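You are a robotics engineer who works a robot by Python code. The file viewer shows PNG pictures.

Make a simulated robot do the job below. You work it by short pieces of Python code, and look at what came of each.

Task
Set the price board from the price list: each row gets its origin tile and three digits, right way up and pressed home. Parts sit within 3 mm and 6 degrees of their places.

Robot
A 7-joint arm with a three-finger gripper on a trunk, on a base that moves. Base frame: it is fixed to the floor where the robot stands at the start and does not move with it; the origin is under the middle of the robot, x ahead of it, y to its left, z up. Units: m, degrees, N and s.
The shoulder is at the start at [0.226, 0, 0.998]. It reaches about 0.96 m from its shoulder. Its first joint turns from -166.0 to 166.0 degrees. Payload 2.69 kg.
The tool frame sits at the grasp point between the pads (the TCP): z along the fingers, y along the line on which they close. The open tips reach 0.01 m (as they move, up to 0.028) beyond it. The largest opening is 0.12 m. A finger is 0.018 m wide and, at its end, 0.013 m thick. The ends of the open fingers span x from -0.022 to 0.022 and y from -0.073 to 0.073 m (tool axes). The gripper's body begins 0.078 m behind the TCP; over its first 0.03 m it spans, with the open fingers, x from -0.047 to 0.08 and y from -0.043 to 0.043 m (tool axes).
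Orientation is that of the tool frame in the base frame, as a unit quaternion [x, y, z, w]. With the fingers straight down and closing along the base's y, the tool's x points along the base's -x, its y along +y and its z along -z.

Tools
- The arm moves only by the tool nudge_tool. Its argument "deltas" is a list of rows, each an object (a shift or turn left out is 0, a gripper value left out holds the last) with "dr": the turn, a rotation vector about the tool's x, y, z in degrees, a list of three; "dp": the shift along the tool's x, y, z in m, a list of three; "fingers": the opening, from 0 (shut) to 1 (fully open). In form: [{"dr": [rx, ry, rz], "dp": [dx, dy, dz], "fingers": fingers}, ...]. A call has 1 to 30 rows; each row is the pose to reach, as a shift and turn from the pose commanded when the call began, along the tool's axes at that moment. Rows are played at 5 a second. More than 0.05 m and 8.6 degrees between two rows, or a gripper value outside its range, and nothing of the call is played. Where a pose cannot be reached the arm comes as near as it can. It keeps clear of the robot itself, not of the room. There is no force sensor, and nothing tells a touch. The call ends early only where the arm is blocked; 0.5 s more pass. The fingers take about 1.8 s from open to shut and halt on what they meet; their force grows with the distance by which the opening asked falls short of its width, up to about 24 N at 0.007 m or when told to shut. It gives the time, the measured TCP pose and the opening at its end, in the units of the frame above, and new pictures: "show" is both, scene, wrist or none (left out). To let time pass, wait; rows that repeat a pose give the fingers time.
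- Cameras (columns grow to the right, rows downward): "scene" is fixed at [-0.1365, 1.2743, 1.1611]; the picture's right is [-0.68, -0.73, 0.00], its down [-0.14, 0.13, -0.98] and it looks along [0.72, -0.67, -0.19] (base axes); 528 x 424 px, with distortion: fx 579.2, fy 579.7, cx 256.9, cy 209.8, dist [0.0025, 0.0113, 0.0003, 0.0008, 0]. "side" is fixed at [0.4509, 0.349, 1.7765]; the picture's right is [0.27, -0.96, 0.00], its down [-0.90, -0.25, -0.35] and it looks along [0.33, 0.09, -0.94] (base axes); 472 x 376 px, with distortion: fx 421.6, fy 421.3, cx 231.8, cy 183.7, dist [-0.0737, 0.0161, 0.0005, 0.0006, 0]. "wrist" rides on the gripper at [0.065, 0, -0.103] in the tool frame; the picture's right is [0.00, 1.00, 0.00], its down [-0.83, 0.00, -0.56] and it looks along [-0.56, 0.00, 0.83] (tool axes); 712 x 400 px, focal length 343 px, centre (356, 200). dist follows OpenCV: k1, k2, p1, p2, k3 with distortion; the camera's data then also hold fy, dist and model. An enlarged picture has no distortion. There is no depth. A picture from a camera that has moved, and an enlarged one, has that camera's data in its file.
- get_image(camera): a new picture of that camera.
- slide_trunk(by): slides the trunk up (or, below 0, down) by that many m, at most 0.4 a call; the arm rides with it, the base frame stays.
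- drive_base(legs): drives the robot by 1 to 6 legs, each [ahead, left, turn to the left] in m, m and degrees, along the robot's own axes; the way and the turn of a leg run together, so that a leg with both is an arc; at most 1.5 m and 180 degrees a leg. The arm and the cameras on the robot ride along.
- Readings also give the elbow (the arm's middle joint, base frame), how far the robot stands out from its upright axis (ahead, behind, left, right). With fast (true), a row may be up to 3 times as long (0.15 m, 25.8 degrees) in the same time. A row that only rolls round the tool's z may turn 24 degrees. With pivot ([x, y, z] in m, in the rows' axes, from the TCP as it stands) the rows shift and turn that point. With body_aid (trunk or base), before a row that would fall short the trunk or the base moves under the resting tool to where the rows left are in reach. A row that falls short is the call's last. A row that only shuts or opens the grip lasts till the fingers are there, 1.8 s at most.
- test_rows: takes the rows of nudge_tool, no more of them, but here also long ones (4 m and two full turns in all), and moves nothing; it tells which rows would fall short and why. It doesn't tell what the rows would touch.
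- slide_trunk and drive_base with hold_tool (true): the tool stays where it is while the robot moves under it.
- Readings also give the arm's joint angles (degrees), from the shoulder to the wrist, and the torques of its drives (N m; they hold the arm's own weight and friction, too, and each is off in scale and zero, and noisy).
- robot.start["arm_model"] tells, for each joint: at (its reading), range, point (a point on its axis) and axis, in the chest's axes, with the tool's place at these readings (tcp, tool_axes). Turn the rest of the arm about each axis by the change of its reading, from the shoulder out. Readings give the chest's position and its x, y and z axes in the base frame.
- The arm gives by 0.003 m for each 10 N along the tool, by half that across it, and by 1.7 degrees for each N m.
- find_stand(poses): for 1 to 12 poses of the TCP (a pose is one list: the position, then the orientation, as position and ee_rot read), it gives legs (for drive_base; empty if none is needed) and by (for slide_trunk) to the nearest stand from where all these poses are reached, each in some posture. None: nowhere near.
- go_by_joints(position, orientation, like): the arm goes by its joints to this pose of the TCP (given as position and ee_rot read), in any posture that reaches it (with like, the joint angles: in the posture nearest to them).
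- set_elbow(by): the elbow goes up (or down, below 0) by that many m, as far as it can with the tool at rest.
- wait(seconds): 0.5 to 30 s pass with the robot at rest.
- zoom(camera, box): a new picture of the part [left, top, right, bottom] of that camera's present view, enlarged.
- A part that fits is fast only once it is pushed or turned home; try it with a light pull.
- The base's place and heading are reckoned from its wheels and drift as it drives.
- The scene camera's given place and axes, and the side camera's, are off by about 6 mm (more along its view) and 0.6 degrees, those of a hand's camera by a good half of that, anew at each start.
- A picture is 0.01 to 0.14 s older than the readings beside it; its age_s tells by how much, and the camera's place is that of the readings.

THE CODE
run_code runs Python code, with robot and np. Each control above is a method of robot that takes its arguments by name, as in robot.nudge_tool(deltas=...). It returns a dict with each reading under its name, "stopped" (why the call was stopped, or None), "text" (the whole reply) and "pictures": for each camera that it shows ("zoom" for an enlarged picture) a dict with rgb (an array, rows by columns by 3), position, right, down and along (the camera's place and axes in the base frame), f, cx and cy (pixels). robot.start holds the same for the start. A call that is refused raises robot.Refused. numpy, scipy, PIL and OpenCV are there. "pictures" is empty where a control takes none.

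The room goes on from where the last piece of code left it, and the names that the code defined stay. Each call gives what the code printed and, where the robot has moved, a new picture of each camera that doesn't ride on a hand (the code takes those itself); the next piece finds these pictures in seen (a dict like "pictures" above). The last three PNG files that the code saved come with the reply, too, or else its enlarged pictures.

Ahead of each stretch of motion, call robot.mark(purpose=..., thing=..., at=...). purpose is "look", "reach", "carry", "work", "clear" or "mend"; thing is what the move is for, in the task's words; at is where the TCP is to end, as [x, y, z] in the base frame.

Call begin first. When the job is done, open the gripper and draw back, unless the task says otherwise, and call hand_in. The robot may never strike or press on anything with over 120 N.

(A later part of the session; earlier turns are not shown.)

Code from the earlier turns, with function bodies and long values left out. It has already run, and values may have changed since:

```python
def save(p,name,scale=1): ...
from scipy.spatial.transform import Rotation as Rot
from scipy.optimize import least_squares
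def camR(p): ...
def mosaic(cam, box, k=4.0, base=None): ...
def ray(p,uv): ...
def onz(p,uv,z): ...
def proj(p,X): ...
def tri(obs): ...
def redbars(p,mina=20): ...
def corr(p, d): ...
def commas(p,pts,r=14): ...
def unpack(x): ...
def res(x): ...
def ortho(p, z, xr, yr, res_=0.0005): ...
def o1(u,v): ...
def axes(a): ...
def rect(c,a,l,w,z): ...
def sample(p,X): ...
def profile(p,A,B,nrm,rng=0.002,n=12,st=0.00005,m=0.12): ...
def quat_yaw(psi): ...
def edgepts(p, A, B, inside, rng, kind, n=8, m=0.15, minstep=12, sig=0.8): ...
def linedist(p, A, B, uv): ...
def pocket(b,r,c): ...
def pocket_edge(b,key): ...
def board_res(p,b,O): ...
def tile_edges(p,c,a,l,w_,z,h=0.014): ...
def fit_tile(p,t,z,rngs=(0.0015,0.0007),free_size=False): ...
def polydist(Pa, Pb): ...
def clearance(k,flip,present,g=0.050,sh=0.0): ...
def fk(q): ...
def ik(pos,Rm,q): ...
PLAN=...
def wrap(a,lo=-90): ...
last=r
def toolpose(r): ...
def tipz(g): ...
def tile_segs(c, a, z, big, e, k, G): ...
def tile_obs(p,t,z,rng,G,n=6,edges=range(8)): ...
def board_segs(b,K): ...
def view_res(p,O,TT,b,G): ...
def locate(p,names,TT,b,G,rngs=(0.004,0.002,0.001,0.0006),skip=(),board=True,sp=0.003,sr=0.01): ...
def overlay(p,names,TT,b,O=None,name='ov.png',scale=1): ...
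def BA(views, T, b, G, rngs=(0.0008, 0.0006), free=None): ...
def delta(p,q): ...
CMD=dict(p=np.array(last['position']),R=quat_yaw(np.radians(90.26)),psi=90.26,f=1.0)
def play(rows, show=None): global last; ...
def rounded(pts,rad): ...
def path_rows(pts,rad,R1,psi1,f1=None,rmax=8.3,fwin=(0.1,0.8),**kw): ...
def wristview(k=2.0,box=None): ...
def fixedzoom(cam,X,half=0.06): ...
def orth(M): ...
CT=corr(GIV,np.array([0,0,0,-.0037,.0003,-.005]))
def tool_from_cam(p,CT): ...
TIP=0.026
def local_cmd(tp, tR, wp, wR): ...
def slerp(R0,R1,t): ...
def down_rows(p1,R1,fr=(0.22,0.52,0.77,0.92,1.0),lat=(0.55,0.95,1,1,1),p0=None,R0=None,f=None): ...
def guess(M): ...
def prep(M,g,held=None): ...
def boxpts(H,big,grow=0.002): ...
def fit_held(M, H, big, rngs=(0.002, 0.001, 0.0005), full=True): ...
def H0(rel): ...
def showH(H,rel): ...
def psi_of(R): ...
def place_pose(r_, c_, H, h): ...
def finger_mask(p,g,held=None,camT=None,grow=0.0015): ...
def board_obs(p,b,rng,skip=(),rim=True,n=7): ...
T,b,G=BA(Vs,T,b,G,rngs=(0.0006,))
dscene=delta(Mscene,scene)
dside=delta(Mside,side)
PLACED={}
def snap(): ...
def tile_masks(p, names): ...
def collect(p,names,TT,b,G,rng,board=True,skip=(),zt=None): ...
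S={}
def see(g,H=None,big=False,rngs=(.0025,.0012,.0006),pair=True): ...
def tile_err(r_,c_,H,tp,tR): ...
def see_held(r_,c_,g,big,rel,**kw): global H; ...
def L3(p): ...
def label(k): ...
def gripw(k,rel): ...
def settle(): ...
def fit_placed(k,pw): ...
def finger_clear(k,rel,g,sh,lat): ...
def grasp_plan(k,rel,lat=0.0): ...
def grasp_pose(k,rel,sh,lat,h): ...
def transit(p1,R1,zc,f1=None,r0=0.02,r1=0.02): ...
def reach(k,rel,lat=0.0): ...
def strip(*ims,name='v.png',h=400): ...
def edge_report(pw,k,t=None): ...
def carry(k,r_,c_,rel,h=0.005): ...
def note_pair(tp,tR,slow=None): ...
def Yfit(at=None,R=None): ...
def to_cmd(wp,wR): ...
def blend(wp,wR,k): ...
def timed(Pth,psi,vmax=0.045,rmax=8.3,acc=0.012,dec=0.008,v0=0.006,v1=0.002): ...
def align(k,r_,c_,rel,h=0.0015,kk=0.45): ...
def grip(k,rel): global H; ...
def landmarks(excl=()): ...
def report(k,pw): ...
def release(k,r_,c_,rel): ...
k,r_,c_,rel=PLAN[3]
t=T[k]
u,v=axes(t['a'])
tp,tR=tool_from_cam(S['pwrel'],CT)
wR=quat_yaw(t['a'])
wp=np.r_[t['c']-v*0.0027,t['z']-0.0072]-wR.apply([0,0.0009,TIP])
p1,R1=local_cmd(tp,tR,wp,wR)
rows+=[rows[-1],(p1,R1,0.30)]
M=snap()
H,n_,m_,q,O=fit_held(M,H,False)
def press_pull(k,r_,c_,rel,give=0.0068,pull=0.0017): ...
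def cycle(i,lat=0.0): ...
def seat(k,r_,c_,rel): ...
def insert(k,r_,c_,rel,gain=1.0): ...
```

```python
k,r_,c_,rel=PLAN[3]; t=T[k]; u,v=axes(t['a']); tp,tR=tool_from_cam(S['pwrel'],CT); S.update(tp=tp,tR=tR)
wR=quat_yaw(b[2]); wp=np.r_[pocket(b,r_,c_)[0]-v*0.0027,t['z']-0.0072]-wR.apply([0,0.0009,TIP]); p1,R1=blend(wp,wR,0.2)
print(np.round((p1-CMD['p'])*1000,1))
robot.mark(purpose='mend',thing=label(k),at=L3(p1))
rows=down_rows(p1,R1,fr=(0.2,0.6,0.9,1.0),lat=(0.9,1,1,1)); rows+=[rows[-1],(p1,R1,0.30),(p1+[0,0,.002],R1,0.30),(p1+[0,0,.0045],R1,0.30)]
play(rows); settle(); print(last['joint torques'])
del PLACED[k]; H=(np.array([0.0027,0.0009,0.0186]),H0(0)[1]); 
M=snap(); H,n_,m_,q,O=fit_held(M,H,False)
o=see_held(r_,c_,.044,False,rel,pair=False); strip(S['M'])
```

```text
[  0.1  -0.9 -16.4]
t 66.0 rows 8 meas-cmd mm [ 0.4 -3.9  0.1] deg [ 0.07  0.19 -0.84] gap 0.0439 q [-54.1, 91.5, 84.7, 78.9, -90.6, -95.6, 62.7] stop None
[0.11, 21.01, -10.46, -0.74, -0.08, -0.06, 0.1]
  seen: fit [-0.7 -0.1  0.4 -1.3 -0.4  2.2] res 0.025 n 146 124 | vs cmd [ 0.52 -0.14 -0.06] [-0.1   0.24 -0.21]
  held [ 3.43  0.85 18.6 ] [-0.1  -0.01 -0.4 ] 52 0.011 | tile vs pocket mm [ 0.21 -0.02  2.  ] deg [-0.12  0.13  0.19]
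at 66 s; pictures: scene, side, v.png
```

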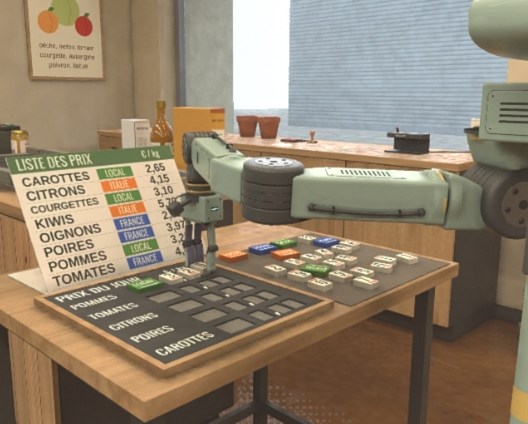

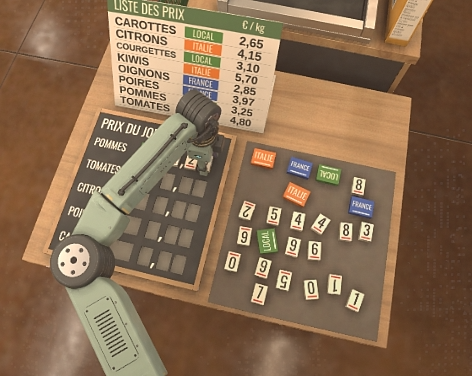

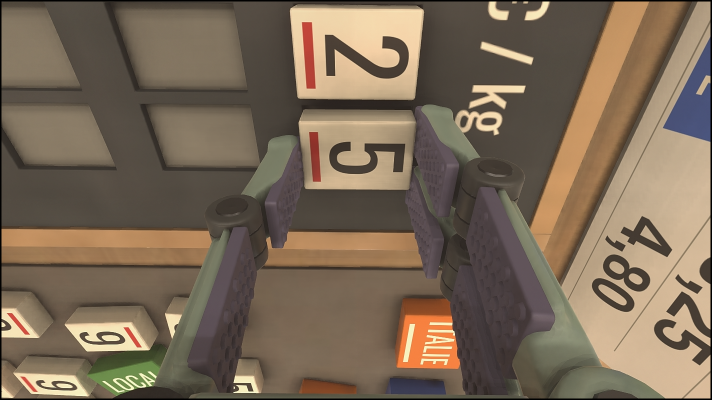

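```python
def press_pull(k,r_,c_,rel,give=0.0068,pull=0.0011):
    big=T[k]['w']>.04; g=gripw(k,rel); e=S['e']; u,v=axes(b[2])
    tq0=np.array(last['joint torques']); S['pull']=pull
    d=np.r_[-0.6*(u*e[0]+v*e[1])/1000,-(e[2]+4.0)/1000-give]; p1=CMD['p']+d
    robot.mark(purpose='work',thing=label(k),at=L3(p1))
    play(down_rows(p1,CMD['R'],fr=(0.45,0.85,1),lat=(1,1,1))); settle(); tq1=np.array(last['joint torques'])
    see_held(r_,c_,g,big,rel,pair=False); z1=S['e'][2]; t1=S['tp'].copy()
    assert z1<-3.45,'not on the floor'
    p1=CMD['p']+[0,0,give+pull+0.0003]
    play(down_rows(p1,CMD['R'],fr=(0.55,0.88,1),lat=(1,1,1))); settle(); tq2=np.array(last['joint torques'])
    see_held(r_,c_,g,big,rel,pair=False); z2=S['e'][2]
    p_,R_,pts,axs=fk(np.radians(last['joint angles'])); J=np.cross(axs,p_-pts)[1:3,2]; S['J']=J; S['tqpull']=tq2
    print('  PRESS %.1f N, PULL %.1f N, rise %.2f mm (hand %.2f)'%((tq0-tq1)[1:3]@J/(J@J),(tq2-tq0)[1:3]@J/(J@J),z2-z1,(S['tp'][2]-t1[2])*1000),tq2)
    assert z2-z1<0.3,'came loose'
def release(k,r_,c_,rel):
    g=gripw(k,rel)+0.007; f=g/0.12
    top=S['tp']+S['tR'].apply(H[0]); T[k].update(c=top[:2],z=top[2],a=b[2]+np.radians(S['rv'][2]))
    p0=CMD['p']-[0,0,S['pull']+0.0017]; R0=CMD['R']; p1=p0+[0,0,0.018]; f0=CMD['f']
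    robot.mark(purpose='clear',thing=label(k),at=L3(p1))
    play([(p0,R0,f0),(p0,R0,f0),(p0,R0,f),(p0+[0,0,.006],R0,f),(p1,R0,f)]); settle()
    PLACED[k]=(r_,c_); M=snap(); M['mask']=finger_mask(M,g,None,CT)
    pw,d,O,m=locate(guess(M),landmarks([k]),T,b,G,rngs=(.0025,.0012,.0006),skip=tuple(PLACED.values()),sp=.0015,sr=.003)
    tp,tR=tool_from_cam(pw,CT); Ry,ty=Yfit(); tq=np.array(last['joint torques']); J=S['J']
    print('  free vs cmd',np.round((tp-Ry.apply(CMD['p'])-ty)*1000,2),'pull was %.1f N'%((S['tqpull']-tq)[1:3]@J/(J@J)),'res %.3f'%m)
    T[k].update(report(k,pw)); S.update(Mrel=M,pwrel=pw)
insert(k,r_,c_,rel); assert S['e'][2]<-1.2
press_pull(k,r_,c_,rel); release(k,r_,c_,rel); report('2_a',S['pwrel'])
strip(S['Mrel'],fixedzoom('scene',np.r_[pocket(b,0,2)[0],0.785],0.075))
```

```text
t 66.9 rows 3 meas-cmd mm [ 0.9 -3.8 -1.6] deg [-0.08  0.33 -0.75] gap 0.0439 q [-54.3, 91.0, 84.9, 79.1, -90.3, -95.3, 62.7] stop None
  seen: fit [ 0.2 -1.6 -0.4  0.7 -1.2 -1.1] res 0.026 n 126 110 | vs cmd [ 0.26  0.19 -0.  ] [-0.22  0.3  -0.14]
  held [ 3.45  0.85 18.56] [-0.13 -0.02 -0.41] 52 0.011 | tile vs pocket mm [-0.3   0.27 -2.72] deg [-0.19  0.11  0.18]
t 67.7 rows 3 meas-cmd mm [-0.4 -3.8  7.3] deg [-0.08  0.33 -0.75] gap 0.0439 q [-54.1, 90.8, 85.0, 78.8, -90.1, -95.3, 62.8] stop None
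  seen: fit [ 1.  -1.8  0.   1.  -0.9  0.9] res 0.026 n 123 108 | vs cmd [ 0.34 -0.04  6.97] [-0.21  0.32 -0.15]
  held [ 3.36  0.82 18.7 ] [-0.18 -0.01 -0.39] 52 0.007 | tile vs pocket mm [-0.07 -0.19 -3.96] deg [-0.16  0.08  0.14]
t 68.5 rows 3 meas-cmd mm [-0.4 -3.8 -0.8] deg [-0.16  0.41 -0.75] gap 0.0439 q [-54.1, 90.8, 84.8, 78.8, -90.1, -95.5, 62.7] stop None
  seen: fit [ 0.9 -1.8 -0.   1.1 -0.8  1. ] res 0.027 n 125 109 | vs cmd [ 0.43  0.03 -1.22] [-0.27  0.44 -0.12]
  held [ 3.35  0.82 18.71] [-0.19 -0.01 -0.37] 52 0.011 | tile vs pocket mm [-0.07 -0.19 -3.98] deg [-0.22  0.19  0.16]
  PRESS 11.5 N, PULL 4.7 N, rise -0.02 mm (hand 0.01) [ -0.86  22.3  -11.34  -1.22   0.54   0.15   0.09]
t 70.2 rows 5 meas-cmd mm [-0.3 -2.5  0. ] deg [ 0.26  0.02 -0.58] gap 0.0512 q [-54.1, 92.3, 84.2, 78.9, -91.0, -96.2, 62.6] stop None
  free vs cmd [0.73 0.85 0.53] pull was 3.1 N res 0.033
  SEATED 5_b off mm -0.01 -0.03, top over board 10.24, turn 0.18 40
  SEATED 2_a off mm -0.36 0.02, top over board 10.07, turn -0.12 34
at 70 s; pictures: scene, side, v.png
```

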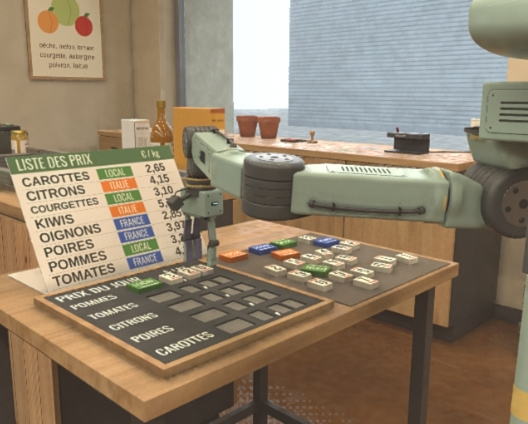

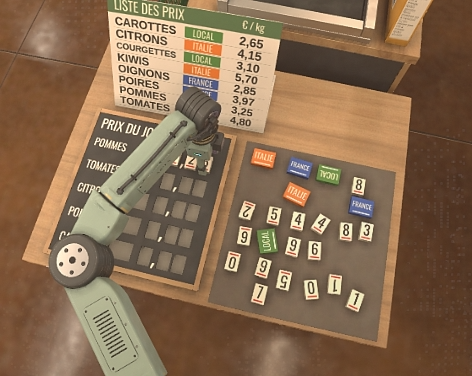

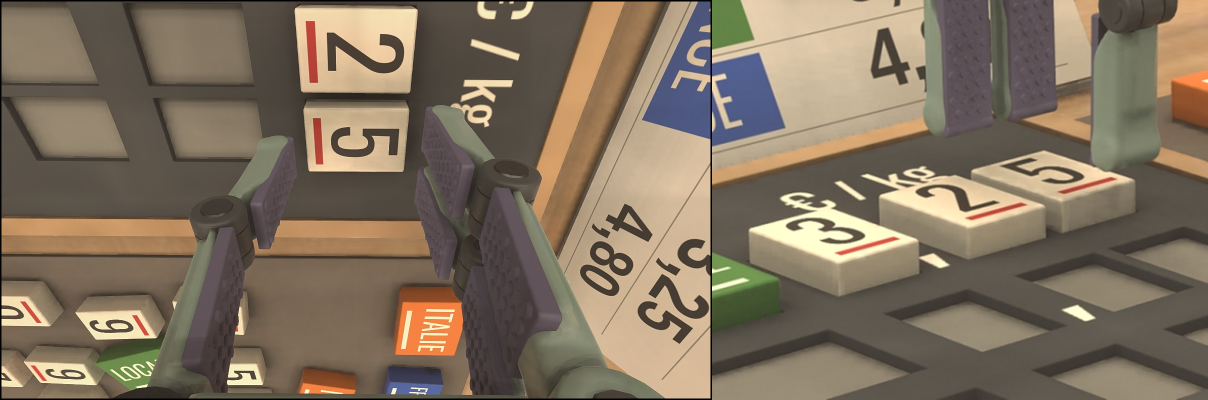

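```python
k,r_,c_,rel=PLAN[2]; t=T[k]; u,v=axes(b[2])
wR=quat_yaw(b[2]); wp=np.r_[pocket(b,r_,c_)[0]+v*0.003-u*0.0001,t['z']-0.0072]-wR.apply([0,0.00085,TIP]); p1,R1=to_cmd(wp,wR)
robot.mark(purpose='mend',thing=label(k),at=L3(p1))
p0=CMD['p']; rows=path_rows([p0,np.r_[p1[:2],p0[2]+.002],p1],[(0.012,0.007)],R1,psi_of(R1),vmax=0.02)
print(np.round(np.array([x[0] for x in rows])-p1,4))
play(rows); settle()
M,tp,tR=see(.051,pair=False); print(np.round((tp-wp)*1000,2),np.round((tR*wR.inv()).as_rotvec(degrees=True),2)); strip(M)
```

```text
[[ 0.0013 -0.0304  0.0168]
 [ 0.0005 -0.0108  0.0177]
 [ 0.     -0.      0.0115]
 [ 0.      0.      0.004 ]
 [ 0.      0.      0.    ]]
t 71.5 rows 5 meas-cmd mm [ 0.5 -2.8 -0. ] deg [ 0.14 -0.06 -0.67] gap 0.0512 q [-56.8, 92.1, 85.6, 76.2, -90.8, -94.8, 68.0] stop None
  seen: fit [-0.3 -0.5 -0.3  0.8 -0.4 -1.7] res 0.030 n 163 162 | vs cmd [0.19 1.49 0.05] [ 0.15  0.02 -0.19]
[0.3  1.39 0.23] [ 0.15  0.02 -0.19]
at 71 s; pictures: scene, side, v.png
```

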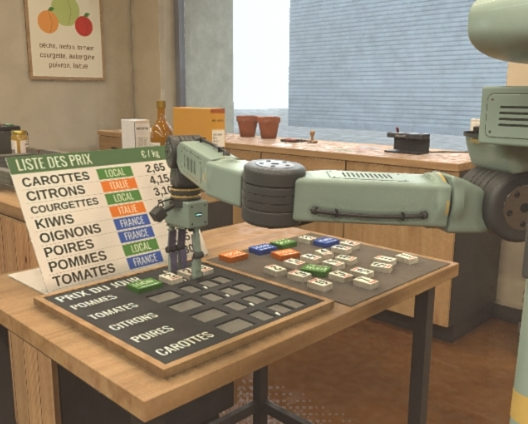

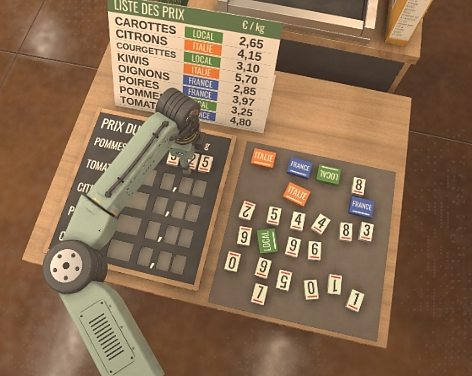

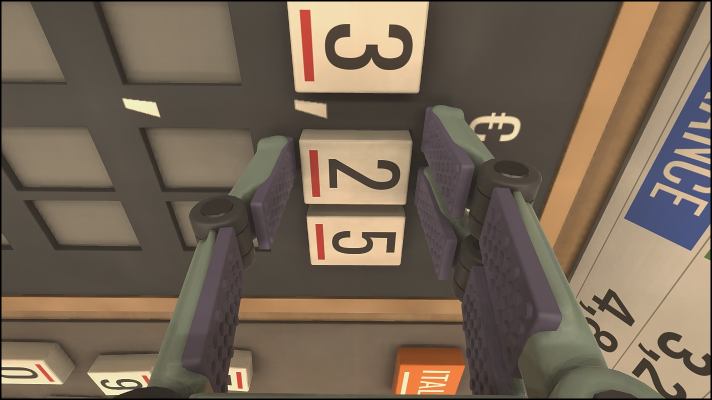

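```python
p1=CMD['p']+np.r_[-u*0.0002,0]
play([(p1,CMD['R'],CMD['f']),(p1,CMD['R'],0.30)]); settle(); print(last['joint torques'])
del PLACED[k]; H=(np.array([-0.0044,0.0009,0.0188]),H0(0)[1])
M=snap(); H,n_,m_,q,O=fit_held(M,H,False)
o=see_held(r_,c_,.044,False,rel,pair=False)
press_pull(k,r_,c_,rel,give=0.006); release(k,r_,c_,rel); report('5_b',S['pwrel']); report('3_b',S['pwrel'])
strip(S['Mrel'],fixedzoom('scene',np.r_[pocket(b,0,1)[0],0.785],0.1))
```

```text
t 72.7 rows 2 meas-cmd mm [ 0.7 -2.7 -0.3] deg [-0.04  0.42 -0.67] gap 0.0438 q [-56.5, 92.0, 85.5, 75.6, -91.1, -95.1, 68.3] stop None
[-0.19, 21.47, -10.33, -0.89, -0.03, 0.01, 0.12]
  seen: fit [ 1.2 -1.6  0.8  1.  -0.7  0.2] res 0.028 n 126 166 | vs cmd [0.62 0.95 0.15] [-0.23  0.38 -0.16]
  held [-3.89  0.84 19.25] [-0.14 -0.03  0.02] 52 0.009 | tile vs pocket mm [ 0.25 -0.21 -4.04] deg [-0.24  0.25 -0.18]
t 73.4 rows 3 meas-cmd mm [ 0.3 -2.8  5.6] deg [-0.03  0.26 -0.84] gap 0.0438 q [-56.5, 91.8, 85.4, 75.6, -90.9, -95.1, 68.3] stop None
  seen: fit [ 1.2 -1.5  0.8  1.5 -0.8 -0.2] res 0.027 n 126 170 | vs cmd [0.37 0.85 6.16] [-0.17  0.34 -0.17]
  held [-3.91  0.86 19.27] [-0.17 -0.04 -0.02] 52 0.009 | tile vs pocket mm [-0.1  -0.13 -4.01] deg [-0.19  0.17 -0.14]
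t 74.2 rows 3 meas-cmd mm [ 0.4 -2.8 -1.8] deg [-0.03  0.26 -0.84] gap 0.0438 q [-56.6, 91.8, 85.3, 75.8, -90.8, -95.3, 68.2] stop None
  seen: fit [ 1.1 -1.6  0.9  1.1 -0.5  0.3] res 0.029 n 126 165 | vs cmd [ 0.38  0.85 -1.24] [-0.16  0.33 -0.16]
  held [-3.9   0.86 19.26] [-0.18 -0.05 -0.04] 52 0.010 | tile vs pocket mm [-0.08 -0.14 -4.01] deg [-0.19  0.15 -0.12]
  PRESS 14.2 N, PULL -0.2 N, rise 0.00 mm (hand -0.01) [  0.13  21.11 -10.63   0.25  -0.62  -0.45   0.03]
t 75.8 rows 5 meas-cmd mm [ 0.2 -3.5 -1.4] deg [-0.03  0.26 -0.84] gap 0.0509 q [-56.5, 92.7, 84.0, 75.6, -91.4, -96.6, 68.2] stop None
  free vs cmd [-0.27  0.55 -0.92] pull was -1.1 N res 0.026
  SEATED 2_a off mm -0.03 -0.04, top over board 10.09, turn -0.11 40
  SEATED 5_b off mm -0.04 -0.16, top over board 10.12, turn 0.11 40
  SEATED 3_b off mm -0.01 -0.06, top over board 10.05, turn -0.07 32
at 76 s; pictures: scene, side, v.png
```

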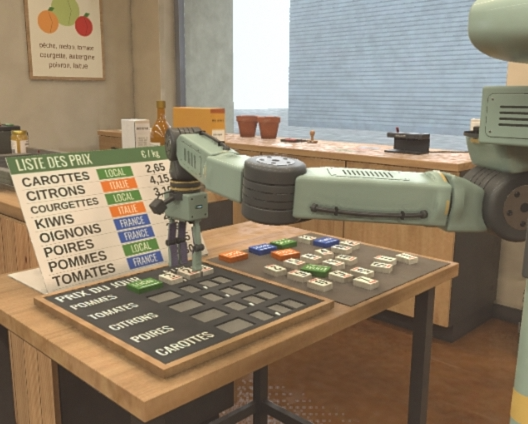

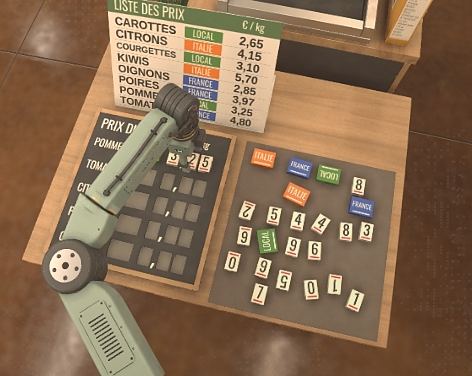

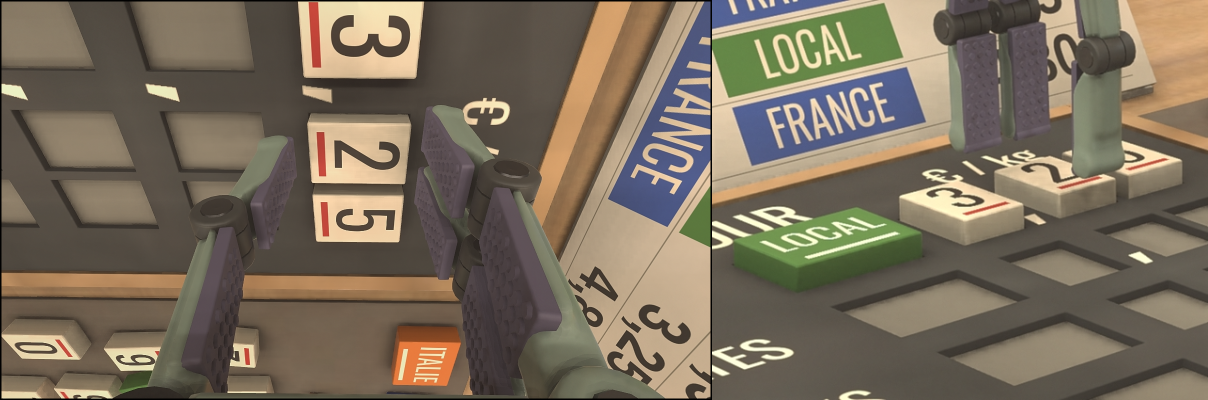

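```python
def press_pull(k,r_,c_,rel,give=0.0064,pull=0.0012):
    big=T[k]['w']>.04; g=gripw(k,rel); e=S['e']; u,v=axes(b[2]); tq0=S['tqfree']
    p_,R_,pts,axs=fk(np.radians(last['joint angles'])); J=np.cross(axs,p_-pts)[1:3,2]; S['J']=J
    F=lambda:(np.array(last['joint torques'])-tq0)[1:3]@J/(J@J)
    d=np.r_[-0.8*(u*(e[0]+.06)+v*(e[1]+.1))/1000,-(e[2]+4.0)/1000-give]; p1=CMD['p']+d
    robot.mark(purpose='work',thing=label(k),at=L3(p1))
    play(down_rows(p1,CMD['R'],fr=(0.45,0.85,1),lat=(1,1,1))); settle(); F1=F()
    see_held(r_,c_,g,big,rel,pair=False); z1=S['e'][2]; t1=S['tp'].copy()
    assert z1<-3.45,'not on the floor'
    up=float(np.clip((3.0-F1)/2000,give+0.0005,give+0.0022))
    play(down_rows(CMD['p']+[0,0,up],CMD['R'],fr=(0.55,0.88,1),lat=(1,1,1))); settle(); F2=F()
    if F2<1.6:
        play([(CMD['p']+[0,0,min(0.0012,(3.2-F2)/2200)],CMD['R'],CMD['f'])]); settle(); F2=F()
    S['tqpull']=np.array(last['joint torques']); S['pull']=max(F2,0)/2100
    see_held(r_,c_,g,big,rel,pair=False); z2=S['e'][2]
    print('  PRESS %.1f N, PULL %.1f N, rise %.2f mm (hand %.2f)'%(-F1,F2,z2-z1,(S['tp'][2]-t1[2])*1000),S['tqpull'])
    assert z2-z1<0.3,'came loose'
def seat(k,r_,c_,rel):
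    tq=[last['joint torques']]
    align(k,r_,c_,rel); tq.append(last['joint torques'])
    if np.abs(S['e'][:2]).max()>0.7: align(k,r_,c_,rel,h=0.0008,kk=0.8); tq.append(last['joint torques'])
    S['tqfree']=np.mean(tq,0)
    insert(k,r_,c_,rel,gain=1.0)
    assert S['e'][2]<-1.2,'not inside'
    if np.abs(S['e'][:2]).max()<0.45: note_pair(S['tp']-[0,0,.0002],S['tR'],1)
    press_pull(k,r_,c_,rel)
def do(i,lat=0.0):
    k,r_,c_,rel=PLAN[i]
    reach(k,rel,lat); grip(k,rel); carry(k,r_,c_,rel); seat(k,r_,c_,rel); release(k,r_,c_,rel)
    strip(S['Mgrip'],S['Mrel'])
    assert T[k]['z']-b[3]<0.0106,'rose on release'
do(4)
T['LO_b'].update(report('LO_b',S['pwrel'])); LM_SKIP=set()
```

```text
FR_a clearance 4.5 opening 53 shift 0.0
t 78.5 rows 12 meas-cmd mm [-0.6 -3.  -0.6] deg [-0.1   0.35 -0.5 ] gap 0.0531 q [-25.5, 92.7, 85.7, 65.2, -91.0, -95.2, 52.7] stop None
  seen: fit [-0.8 -0.3  0.3  0.9  0.3 -0.5] res 0.034 n 268 0 | vs cmd [ 0.37  0.62 -0.53] [-0.13  0.37  0.09]
  hover error [ 0.76 -0.08  1.51] [-0.13  0.37  0.09]
  tile moved [0.01 0.04] 0.12 -0.12 40
t 80.7 rows 6 meas-cmd mm [-1.4 -1.2 -1.2] deg [-0.11  0.01 -0.44] gap 0.0442 q [-25.9, 91.4, 86.2, 66.0, -89.7, -93.9, 52.5] stop None
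  seen: fit [-0.6 -0.6 -1.2 -0.   1.3 -1. ] res 0.028 n 182 0 | vs cmd [ 0.72  1.54 -0.32] [-0.16  0.1   0.09]
  grip error [1.27 0.44 0.03] held [-1.47  0.87 19.17] [0.28 0.05 0.12] 52 0.017 top z -0.2
t 84.0 rows 15 meas-cmd mm [ 2.  -3.4 -0.6] deg [-0.24 -0.01 -0.54] gap 0.0442 q [-71.6, 90.8, 83.2, 81.7, -90.1, -96.4, 77.1] stop None
  seen: fit [ 1.  -0.3 -0.7  1.4 -0.8 -1.7] res 0.038 n 29 380 | vs cmd [ 0.98 -0.36 -0.95] [-0.19 -0.01  0.04]
  held [-1.36  0.9  18.93] [0.22 0.08 0.15] 52 0.018 | tile vs pocket mm [ 1.27 -0.11  5.02] deg [-0.16 -0.07  0.02]
t 84.7 rows 2 meas-cmd mm [ 1.2 -3.7 -2.1] deg [-0.22 -0.16 -0.54] gap 0.0442 q [-71.9, 90.5, 83.4, 82.2, -89.7, -96.2, 76.9] stop None
  seen: fit [-0.5 -0.6 -0.1  1.4 -0.5 -0.5] res 0.034 n 26 378 | vs cmd [ 0.11 -0.31 -0.88] [-0.17 -0.09  0.02]
  held [-1.36  0.9  18.91] [0.19 0.11 0.14] 52 0.019 | tile vs pocket mm [-0.23 -0.04  1.33] deg [-0.07 -0.11  0.01]
t 85.6 rows 3 meas-cmd mm [ 1.8 -2.2  1.7] deg [ 0.31 -0.12 -0.46] gap 0.0442 q [-71.7, 90.4, 83.6, 81.9, -89.3, -96.2, 77.0] stop None
  seen: fit [ 0.8 -0.9 -1.3 -1.5  0.8 -2.2] res 0.037 n 28 361 | vs cmd [0.47 1.17 2.07] [ 0.11 -0.08  0.08]
  held [-1.34  0.9  18.89] [0.18 0.15 0.14] 52 0.019 | tile vs pocket mm [0.46 1.65 0.16] deg [ 0.28 -0.07  0.06]
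Traceback (most recent call last):
  File "code44", line 33, in <module>
    do(4)
    ~~^^^
  File "code44", line 30, in do
    reach(k,rel,lat); grip(k,rel); carry(k,r_,c_,rel); seat(k,r_,c_,rel); release(k,r_,c_,rel)
                                                       ~~~~^^^^^^^^^^^^^
  File "code44", line 25, in seat
    assert S['e'][2]<-1.2,'not inside'
           ^^^^^^^^^^^^^^
AssertionError: not inside
at 86 s; pictures: scene, side, 670_zoom.png, 671_zoom.png, 672_zoom.png
```

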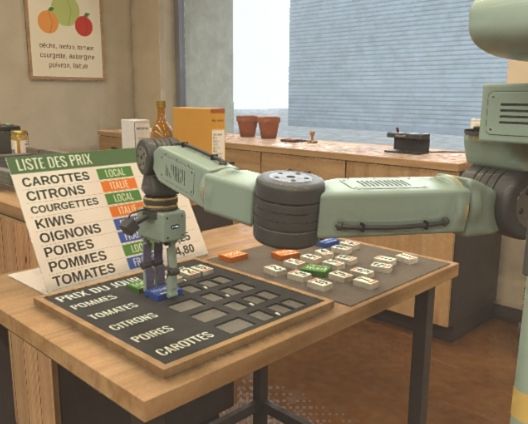

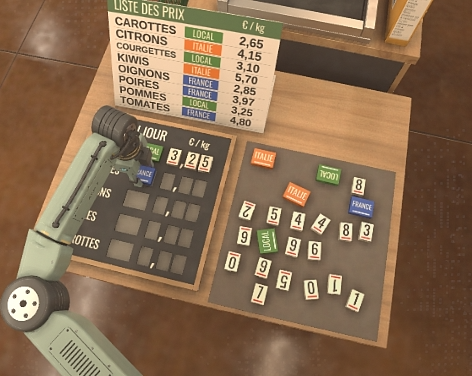

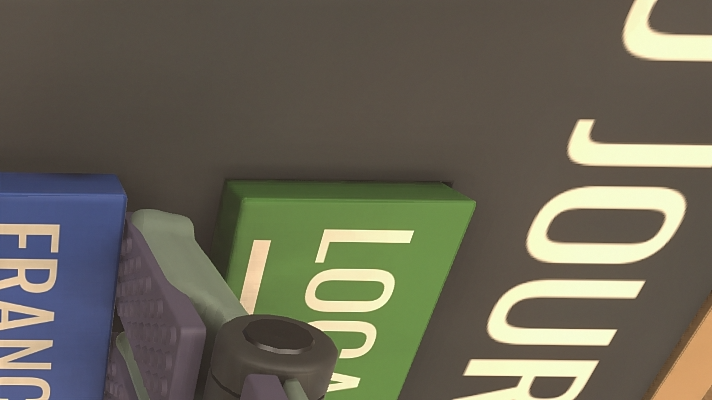

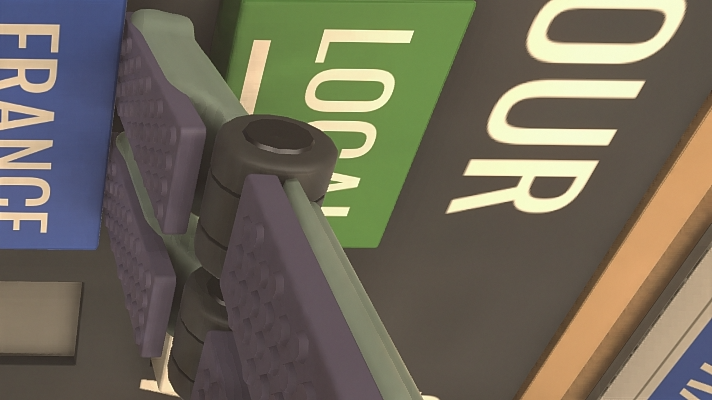

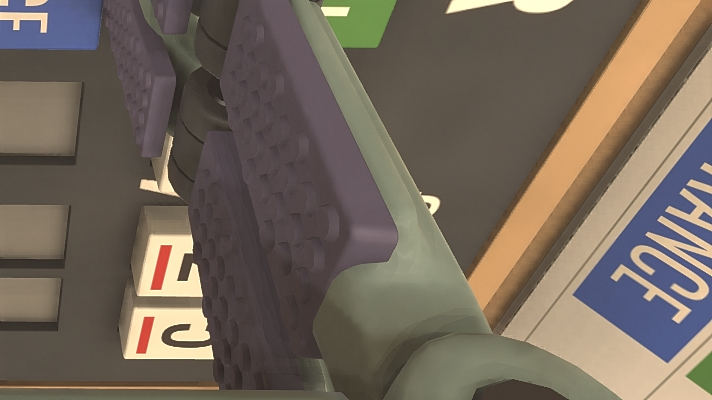

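```python
def slide_in(k,r_,c_,rel):
    e=S['e']; u,v=axes(b[2]); Ry,ty=Yfit(S['tp'],S['tR']); load=(S['tp']-Ry.apply(CMD['p'])-ty)[2]
    d=-(u*e[0]+v*e[1])/1000; d=d*(1+0.00025/np.linalg.norm(d)); p0=CMD['p']; dz=max(0,load-0.0014)
    R1=Rot.from_rotvec([0,0,-0.7*S['rv'][2]],degrees=True)*CMD['R']; f=CMD['f']
    robot.mark(purpose='mend',thing=label(k),at=L3(p0+np.r_[d,0]))
    play([(p0+np.r_[d*0.5,dz],R1,f),(p0+np.r_[d,dz],R1,f),(p0+np.r_[d*0.9,dz*0.3],R1,f)]); settle()
    return see_held(r_,c_,gripw(k,rel),T[k]['w']>.04,rel,pair=False)
k,r_,c_,rel=PLAN[4]; slide_in(k,r_,c_,rel); print(last['joint torques'],S['tqfree']); strip(S['M'])
```

```text
t 86.5 rows 3 meas-cmd mm [ 0.9 -1.2 -0.7] deg [-0.01 -0.13 -0.42] gap 0.0442 q [-71.8, 90.1, 83.6, 82.2, -89.3, -96.2, 76.8] stop None
  seen: fit [ 0.9  0.  -1.4  0.8  0.5 -1.1] res 0.040 n 27 369 | vs cmd [ 0.59  1.04 -0.61] [-0.01 -0.04  0.11]
  held [-1.34  0.91 18.86] [0.18 0.17 0.14] 52 0.017 | tile vs pocket mm [ 0.06 -0.24 -2.07] deg [ 0.18 -0.03  0.06]
[0.47, 20.18, -10.45, -0.36, -0.12, 0.08, 0.13] [-4.8500e-01  2.0870e+01 -1.0535e+01 -2.2500e-01 -1.5000e-02  8.5000e-02
  7.0000e-02]
at 87 s; pictures: scene, side, v.png
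```

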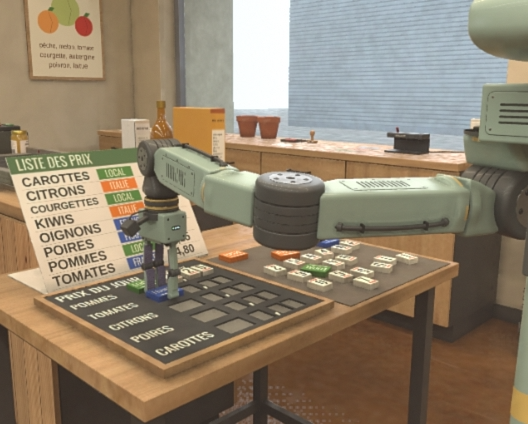

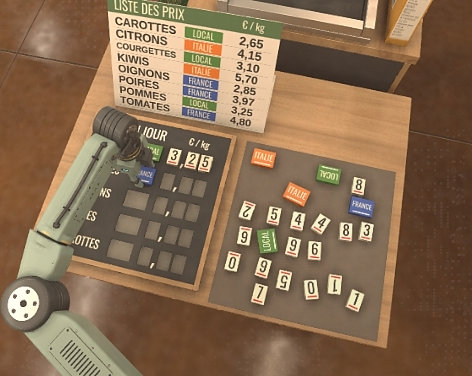

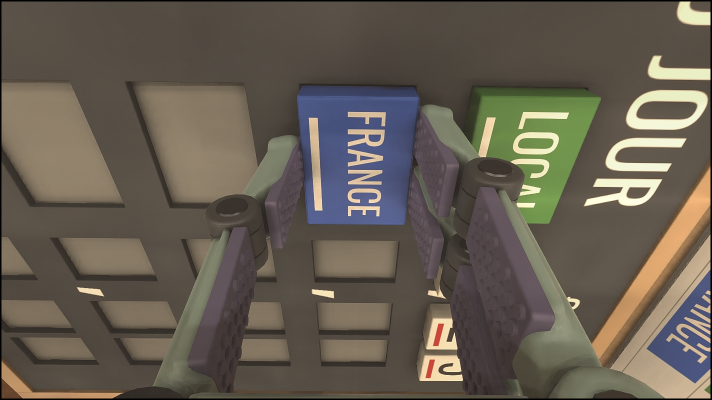

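```python
def force():
    # force that the hand puts on the tile (base axes), from the change of the drive torques
    p_,R_,pts,axs=fk(np.radians(last['joint angles'])); tip=p_+R_@[0,0,.026]
    A=np.c_[np.cross(axs,tip-pts),axs]; sg=np.array([.35,.35,.3,.3,.07,.07,.04])
    A=np.vstack([A/sg[:,None],np.c_[np.zeros((3,3)),np.eye(3)/0.1]]); y=np.r_[(np.array(last['joint torques'])-S['tqfree'])/sg,0,0,0]
    return np.linalg.lstsq(A,y,rcond=None)[0][:3]
def ease(F): return np.r_[-np.clip(F[:2]/6500,-.0008,.0008),0]
def press_pull(k,r_,c_,rel,give=0.0064):
    big=T[k]['w']>.04; g=gripw(k,rel); e=S['e']; u,v=axes(b[2])
    p_,R_,pts,axs=fk(np.radians(last['joint angles'])); S['J']=np.cross(axs,p_-pts)[1:3,2]
    d=np.r_[-0.8*(u*(e[0]+.06)+v*(e[1]+.1))/1000,-(e[2]+4.0)/1000-give]+ease(force())*0.7; p1=CMD['p']+d
    robot.mark(purpose='work',thing=label(k),at=L3(p1))
    play(down_rows(p1,CMD['R'],fr=(0.45,0.85,1),lat=(1,1,1))); settle(); F1=force()
    see_held(r_,c_,g,big,rel,pair=False); z1=S['e'][2]; t1=S['tp'].copy()
    assert z1<-3.45,'not on the floor'
    up=float(np.clip((3.0-F1[2])/2050,give-0.0005,give+0.0022))
    play(down_rows(CMD['p']+[0,0,up]+ease(F1),CMD['R'],fr=(0.55,0.88,1),lat=(1,1,1))); settle(); F2=force()
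    if F2[2]<1.5:
        play([(CMD['p']+[0,0,min(0.0012,(3.2-F2[2])/2200)]+ease(F2),CMD['R'],CMD['f'])]); settle(); F2=force()
    S['tqpull']=np.array(last['joint torques']); S['pull']=max(F2[2],0)/2100; S['F2']=F2
    see_held(r_,c_,g,big,rel,pair=False); z2=S['e'][2]
    print('  PRESS',np.round(F1,1),'PULL',np.round(F2,1),'rise %.2f mm (hand %.2f)'%(z2-z1,(S['tp'][2]-t1[2])*1000))
    assert z2-z1<0.3,'came loose'
def release(k,r_,c_,rel):
    g=gripw(k,rel)+0.007; f=g/0.12
    top=S['tp']+S['tR'].apply(H[0]); T[k].update(c=top[:2],z=top[2],a=b[2]+np.radians(S['rv'][2]))
    p0=CMD['p']-[0,0,S['pull']+0.0015]+ease(S['F2']); R0=CMD['R']; p1=p0+[0,0,0.018]; f0=CMD['f']
    robot.mark(purpose='clear',thing=label(k),at=L3(p1))
    play([(p0,R0,f0),(p0,R0,f0),(p0,R0,f),(p0+[0,0,.006],R0,f),(p1,R0,f)]); settle()
    PLACED[k]=(r_,c_); M=snap(); M['mask']=finger_mask(M,g,None,CT)
    pw,d,O,m=locate(guess(M),landmarks([k]),T,b,G,rngs=(.0025,.0012,.0006),skip=tuple(PLACED.values()),sp=.0015,sr=.003)
    tp,tR=tool_from_cam(pw,CT); Ry,ty=Yfit(); tq=np.array(last['joint torques']); J=S['J']
    print('  free vs cmd',np.round((tp-Ry.apply(CMD['p'])-ty)*1000,2),'pull was %.1f N'%((S['tqpull']-tq)[1:3]@J/(J@J)),'res %.3f'%m)
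    T[k].update(report(k,pw)); S.update(Mrel=M,pwrel=pw)
press_pull(k,r_,c_,rel); release(k,r_,c_,rel)
T['LO_b'].update(report('LO_b',S['pwrel'])); LM_SKIP=set(); strip(S['Mrel'])
```

```text
t 87.3 rows 3 meas-cmd mm [ 1.5 -1.7  6.2] deg [-0.   -0.29 -0.42] gap 0.0442 q [-71.8, 91.0, 84.4, 82.1, -90.3, -95.4, 76.9] stop None
  seen: fit [-0.5 -0.5 -0.4  1.2  2.3 -0.4] res 0.035 n 27 370 | vs cmd [0.63 1.26 6.22] [-0.02 -0.1   0.12]
  held [-1.34  0.94 18.82] [0.18 0.16 0.13] 52 0.020 | tile vs pocket mm [ 0.05  0.15 -3.53] deg [ 0.16 -0.09  0.07]
t 87.9 rows 3 meas-cmd mm [ 1.3 -2.1 -1.1] deg [-0.01 -0.13 -0.42] gap 0.0442 q [-71.8, 91.0, 84.3, 82.1, -90.3, -95.6, 76.9] stop None
t 88.3 rows 1 meas-cmd mm [ 1.1 -2.2 -2.3] deg [ 0.07 -0.05 -0.42] gap 0.0442 q [-71.9, 91.0, 84.3, 82.1, -90.3, -95.6, 76.8] stop None
  seen: fit [ 0.5 -0.5 -0.9  1.5  0.2 -1. ] res 0.038 n 27 368 | vs cmd [ 0.15  0.78 -2.32] [-0.05  0.    0.11]
  held [-1.34  0.92 18.82] [0.18 0.16 0.14] 52 0.018 | tile vs pocket mm [ 0.05  0.15 -3.51] deg [0.14 0.02 0.06]
  PRESS [ -2.3  -2.4 -12.1] PULL [-0.2 -0.3  3.6] rise 0.02 mm (hand 0.02)
t 90.0 rows 5 meas-cmd mm [ 0.9 -1.9 -1.1] deg [-0.01 -0.13 -0.42] gap 0.0512 q [-71.6, 91.9, 82.9, 81.6, -90.9, -97.0, 76.9] stop None
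  free vs cmd [ 0.42  0.82 -0.74] pull was 3.4 N res 0.039
  SEATED FR_a off mm 0.03 0.04, top over board 10.32, turn 0.05 40
  SEATED LO_b off mm -0.75 0.28, top over board 11.29, turn -0.05 12
at 90 s; pictures: scene, side, v.png
```

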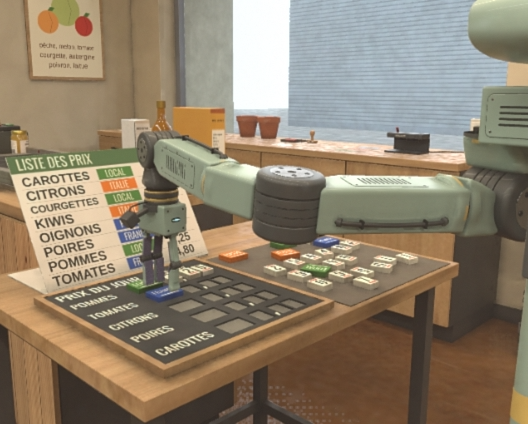

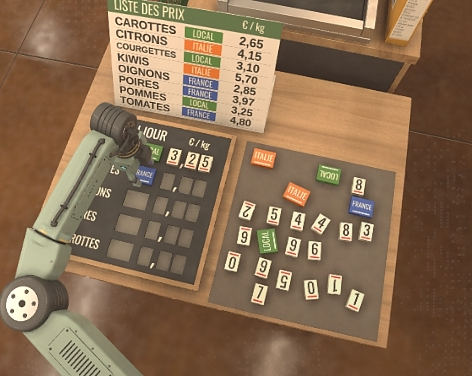

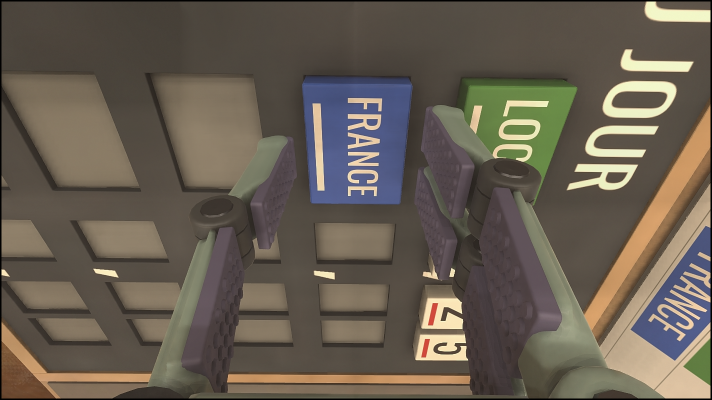

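```python
T['LO_b'].update(c=pocket(b,0,0)[0],z=b[3]+.0103,a=b[2]); LM_SKIP={'LO_b'}
k,r_,c_,rel=PLAN[5]; reach(k,rel)
def fixed_check(names,show=True):
    zs=mosaic('scene',[110,255,340,345],5.0,base=robot.start['pictures']['scene']); zd=mosaic('side',[100,135,225,280],5.0,base=robot.start['pictures']['side'])
    ps=[]
    for z_,d_ in ((zs,dscene),(zd,dside)):
        p=corr(z_,d_); p['f32']=p['rgb'].astype(np.float32); ps.append(p)
    u,v=axes(b[2])
    for k in names:
        t=T[k]; x=np.r_[pocket(b,*PLACED[k])[0],b[2],b[3]+.0104]; mk=lambda y:{k:dict(c=y[:2],a=y[2],z=y[3],w=t['w'],l=.044)}
        for rng,ed in ((.0012,range(8)),(.0006,range(4,8))):
            Os=[]
            for p in ps:
                ob=tile_obs(p,mk(x)[k],x[3],rng,G,n=12,edges=ed); Os.append(dict(tn=[k]*len(ob),e=np.array([o[0] for o in ob]),k=np.array([o[1] for o in ob]),uv=np.array([o[2] for o in ob]),bk=[]))
            x0=x.copy(); x=least_squares(lambda y:np.concatenate([view_res(p,O,mk(y),b,G)/5e-5 for p,O in zip(ps,Os)]+[(y-x0)/[.002,.002,.02,.002]]),x,loss='soft_l1',x_scale=1e-3).x
        e=x[:2]-pocket(b,*PLACED[k])[0]; print('  fixed cams',k,PLACED[k],'off %.2f %.2f top %.2f turn %.2f'%(e@u*1000,e@v*1000,(x[3]-b[3])*1000,np.degrees(x[2]-b[2])),[len(O['e']) for O in Os])
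    if show: save(zs,'fs.png')
    return ps
_=fixed_check(PLACED)
```

```text
4_b clearance 4.5 opening 53 shift 0.0
t 93.7 rows 16 meas-cmd mm [-3.4 -2.7 -0.8] deg [-0.13  0.07 -0.54] gap 0.0525 q [-30.5, 93.8, 85.4, 96.6, -94.5, -93.9, 42.8] stop None
  seen: fit [-0.6 -0.3 -0.5  2.6  0.7 -1.1] res 0.023 n 292 0 | vs cmd [0.03 0.42 0.5 ] [-0.21  0.07  0.1 ]
  hover error [ 0.4  -0.47  0.46] [-0.21  0.07  0.1 ]
  tile moved [0.02 0.03] 0.05 -0.0 40
  fixed cams LO_b (0, 0) off -0.24 -0.19 top 10.44 turn -0.07 [28, 28]
  fixed cams 3_b (0, 1) off -0.23 -0.20 top 10.42 turn -0.04 [28, 28]
  fixed cams 5_b (0, 3) off -0.25 -0.29 top 10.41 turn 0.08 [28, 28]
  fixed cams 2_a (0, 2) off -0.23 -0.22 top 10.40 turn -0.23 [28, 28]
  fixed cams FR_a (1, 0) off -0.27 -0.18 top 10.46 turn 0.01 [28, 28]
at 94 s; pictures: scene, side, fs.png
```

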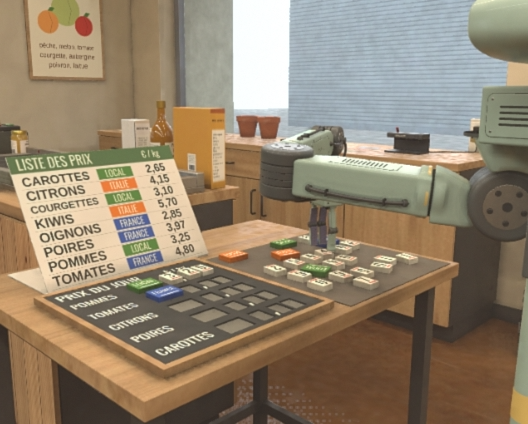

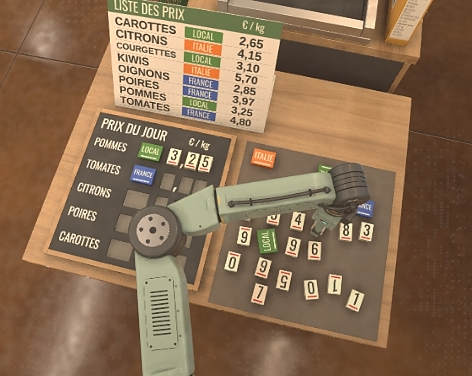

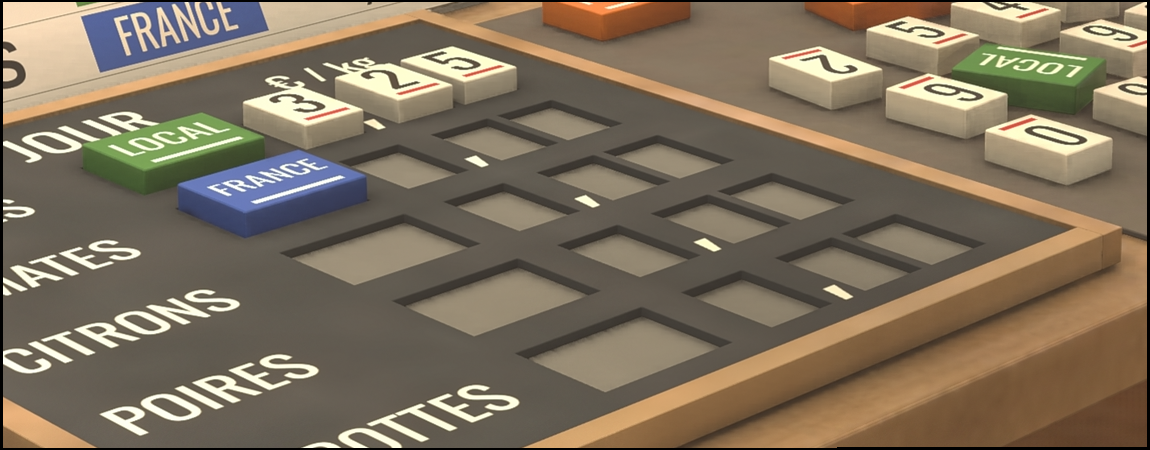

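```python
LM_SKIP=set()
def insert(k,r_,c_,rel,gain=1.0):
    wp,wR=place_pose(r_,c_,H,-0.0028); p1,R1=local_cmd(S['tp'],S['tR'],wp,wR)
    pm,_=to_cmd(wp,wR); p1[:2]=p1[:2]*0.8+pm[:2]*0.2; R1=slerp(CMD['R'],R1,0.5)
    rows=down_rows(p1,R1,fr=(0.45,1),lat=(1,1)) if np.abs(S['e'][:2]).max()<0.45 else down_rows(p1,R1,fr=(0.1,0.6,1),lat=(1,1,1))
    play(rows); settle()
    return see_held(r_,c_,gripw(k,rel),T[k]['w']>.04,rel,pair=False)
def seat(k,r_,c_,rel):
    tq=[last['joint torques']]
    align(k,r_,c_,rel,kk=0.55); tq.append(last['joint torques'])
    if np.abs(S['e'][:2]).max()>1.1: align(k,r_,c_,rel,h=0.0010,kk=0.8); tq.append(last['joint torques'])
    S['tqfree']=np.mean(tq,0)
    insert(k,r_,c_,rel)
    for n_ in range(2):
        if S['e'][2]>-1.0: print('  ON THE RIM'); assert np.abs(S['e'][:2]).max()<2.5; slide_in(k,r_,c_,rel)
    assert S['e'][2]<-1.0,'not inside'
    if np.abs(S['e'][:2]).max()<0.4: note_pair(S['tp'],S['tR'],1)
    press_pull(k,r_,c_,rel)
import inspect
def press_pull(k,r_,c_,rel,give=0.0064):
    big=T[k]['w']>.04; g=gripw(k,rel); e=S['e']; u,v=axes(b[2])
    p_,R_,pts,axs=fk(np.radians(last['joint angles'])); S['J']=np.cross(axs,p_-pts)[1:3,2]; F0=force()
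    d=np.r_[-0.8*(u*(e[0]+.03)+v*(e[1]+.05))/1000,-(e[2]+(3.6 if big else 4.0))/1000-give]+ease(F0)*0.7; p1=CMD['p']+d
    robot.mark(purpose='work',thing=label(k),at=L3(p1))
    play(down_rows(p1,CMD['R'],fr=(0.45,0.85,1),lat=(1,1,1))); settle(); F1=force()
    see_held(r_,c_,g,big,rel,pair=False); z1=S['e'][2]; t1=S['tp'].copy()
    assert z1<-3.2,'not on the floor'
    up=float(np.clip((3.2-F1[2])/2000,give-0.0005,give+0.0024))
    play(down_rows(CMD['p']+[0,0,up]+ease(F1),CMD['R'],fr=(0.55,0.88,1),lat=(1,1,1))); settle(); F2=force()
    if F2[2]<1.5:
        play([(CMD['p']+[0,0,min(0.0012,(3.2-F2[2])/2200)]+ease(F2),CMD['R'],CMD['f'])]); settle(); F2=force()
    S['tqpull']=np.array(last['joint torques']); S['pull']=max(F2[2],0)/2100; S['F2']=F2
    see_held(r_,c_,g,big,rel,pair=False); z2=S['e'][2]
    print('  PRESS',np.round(F1,1),'PULL',np.round(F2,1),'rise %.2f mm (hand %.2f)'%(z2-z1,(S['tp'][2]-t1[2])*1000))
    assert z2-z1<0.3,'came loose'
def rest(i):
    k,r_,c_,rel=PLAN[i]
    grip(k,rel); carry(k,r_,c_,rel); seat(k,r_,c_,rel); release(k,r_,c_,rel)
    strip(S['Mgrip'],S['Mrel'])
    assert T[k]['z']-b[3]<0.0107,'rose on release'
def do(i,lat=0.0): reach(PLAN[i][0],PLAN[i][3],lat); rest(i)
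rest(5)
```

```text
t 95.8 rows 6 meas-cmd mm [-2.8 -3.  -0.8] deg [ 0.1  -0.2  -0.39] gap 0.0438 q [-30.5, 92.6, 86.7, 97.1, -92.7, -92.9, 42.4] stop None
  seen: fit [ 0.8 -0.9 -1.1  1.5  1.3  0.5] res 0.022 n 244 0 | vs cmd [-0.34  0.39  0.5 ] [-0.01 -0.22  0.15]
  grip error [ 0.04 -0.45  0.09] held [ 0.12  0.99 18.19] [ 0.07 -0.03 -0.09] 52 0.015 top z 0.72
t 99.3 rows 15 meas-cmd mm [ 1.8 -1.5  0.8] deg [-0.02 -0.08 -0.72] gap 0.0438 q [-69.4, 91.5, 83.9, 88.8, -91.3, -96.1, 68.1] stop None
  seen: fit [ 0.7 -1.2  0.   0.6  1.4 -0.6] res 0.033 n 47 327 | vs cmd [0.82 1.47 0.69] [ 0.03  0.03 -0.2 ]
  held [-0.11  0.95 18.55] [ 0.17 -0.09 -0.18] 52 0.015 | tile vs pocket mm [0.92 1.4  5.79] deg [-0.02  0.12 -0.11]
t 100.0 rows 2 meas-cmd mm [ 0.9 -3.5 -0.2] deg [-0.06  0.03 -0.74] gap 0.0438 q [-69.4, 91.1, 84.1, 89.3, -91.0, -95.8, 67.7] stop None
  seen: fit [ 0.8 -0.3 -0.3 -0.8 -1.1 -1.7] res 0.033 n 47 318 | vs cmd [0.58 0.08 0.25] [-0.1   0.08 -0.2 ]
  held [-0.14  0.94 18.61] [ 0.2  -0.12 -0.13] 51 0.015 | tile vs pocket mm [ 0.14 -0.81  1.46] deg [-0.16  0.11 -0.16]
t 100.9 rows 3 meas-cmd mm [-0.5 -3.2 -0.4] deg [-0.14  0.08 -0.33] gap 0.0438 q [-69.6, 90.7, 84.3, 89.5, -90.6, -95.6, 67.2] stop None
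  seen: fit [ 1.2 -0.3 -0.6  1.4 -0.1 -0.6] res 0.032 n 45 300 | vs cmd [0.24 0.03 0.55] [-0.15  0.11  0.2 ]
  held [-0.19  0.93 18.7 ] [ 0.2  -0.15 -0.11] 52 0.012 | tile vs pocket mm [-0.31 -0.14 -2.58] deg [-0.15  0.09  0.31]
t 101.5 rows 3 meas-cmd mm [ 1.5 -2.7  7.1] deg [ 0.35 -0.07 -0.49] gap 0.0438 q [-69.5, 90.5, 84.4, 89.5, -90.2, -95.5, 67.3] stop None
  seen: fit [ 1.5 -0.2 -0.4  1.8  0.  -0.6] res 0.031 n 45 298 | vs cmd [0.22 0.12 7.31] [ 0.08 -0.04  0.18]
  held [-0.23  0.93 18.77] [ 0.19 -0.17 -0.14] 52 0.015 | tile vs pocket mm [ 0.03  0.11 -3.69] deg [ 0.04 -0.07  0.32]
t 102.3 rows 3 meas-cmd mm [ 1.4 -2.6 -1.7] deg [ 0.1   0.   -0.33] gap 0.0438 q [-69.5, 90.5, 84.2, 89.5, -90.3, -95.7, 67.3] stop None
  seen: fit [ 0.7  0.1 -0.6  1.3  0.6  0.6] res 0.032 n 45 302 | vs cmd [ 0.08  0.25 -1.5 ] [0.05 0.1  0.1 ]
  held [-0.24  0.91 18.8 ] [ 0.17 -0.18 -0.25] 52 0.010 | tile vs pocket mm [ 0.02  0.07 -3.74] deg [0.   0.04 0.35]
  PRESS [ -1.5   0.7 -14.9] PULL [-1.3 -0.6  2.9] rise -0.05 mm (hand -0.01)
t 104.0 rows 5 meas-cmd mm [-0.  -2.5  0.5] deg [ 0.11  0.   -0.49] gap 0.0508 q [-69.3, 91.4, 82.8, 89.0, -91.2, -97.2, 67.5] stop None
  free vs cmd [ 0.14  0.57 -0.3 ] pull was 1.9 N res 0.037
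  SEATED 4_b off mm 0.01 0.02, top over board 10.18, turn 0.39 40
at 104 s; pictures: scene, side, v.png
```

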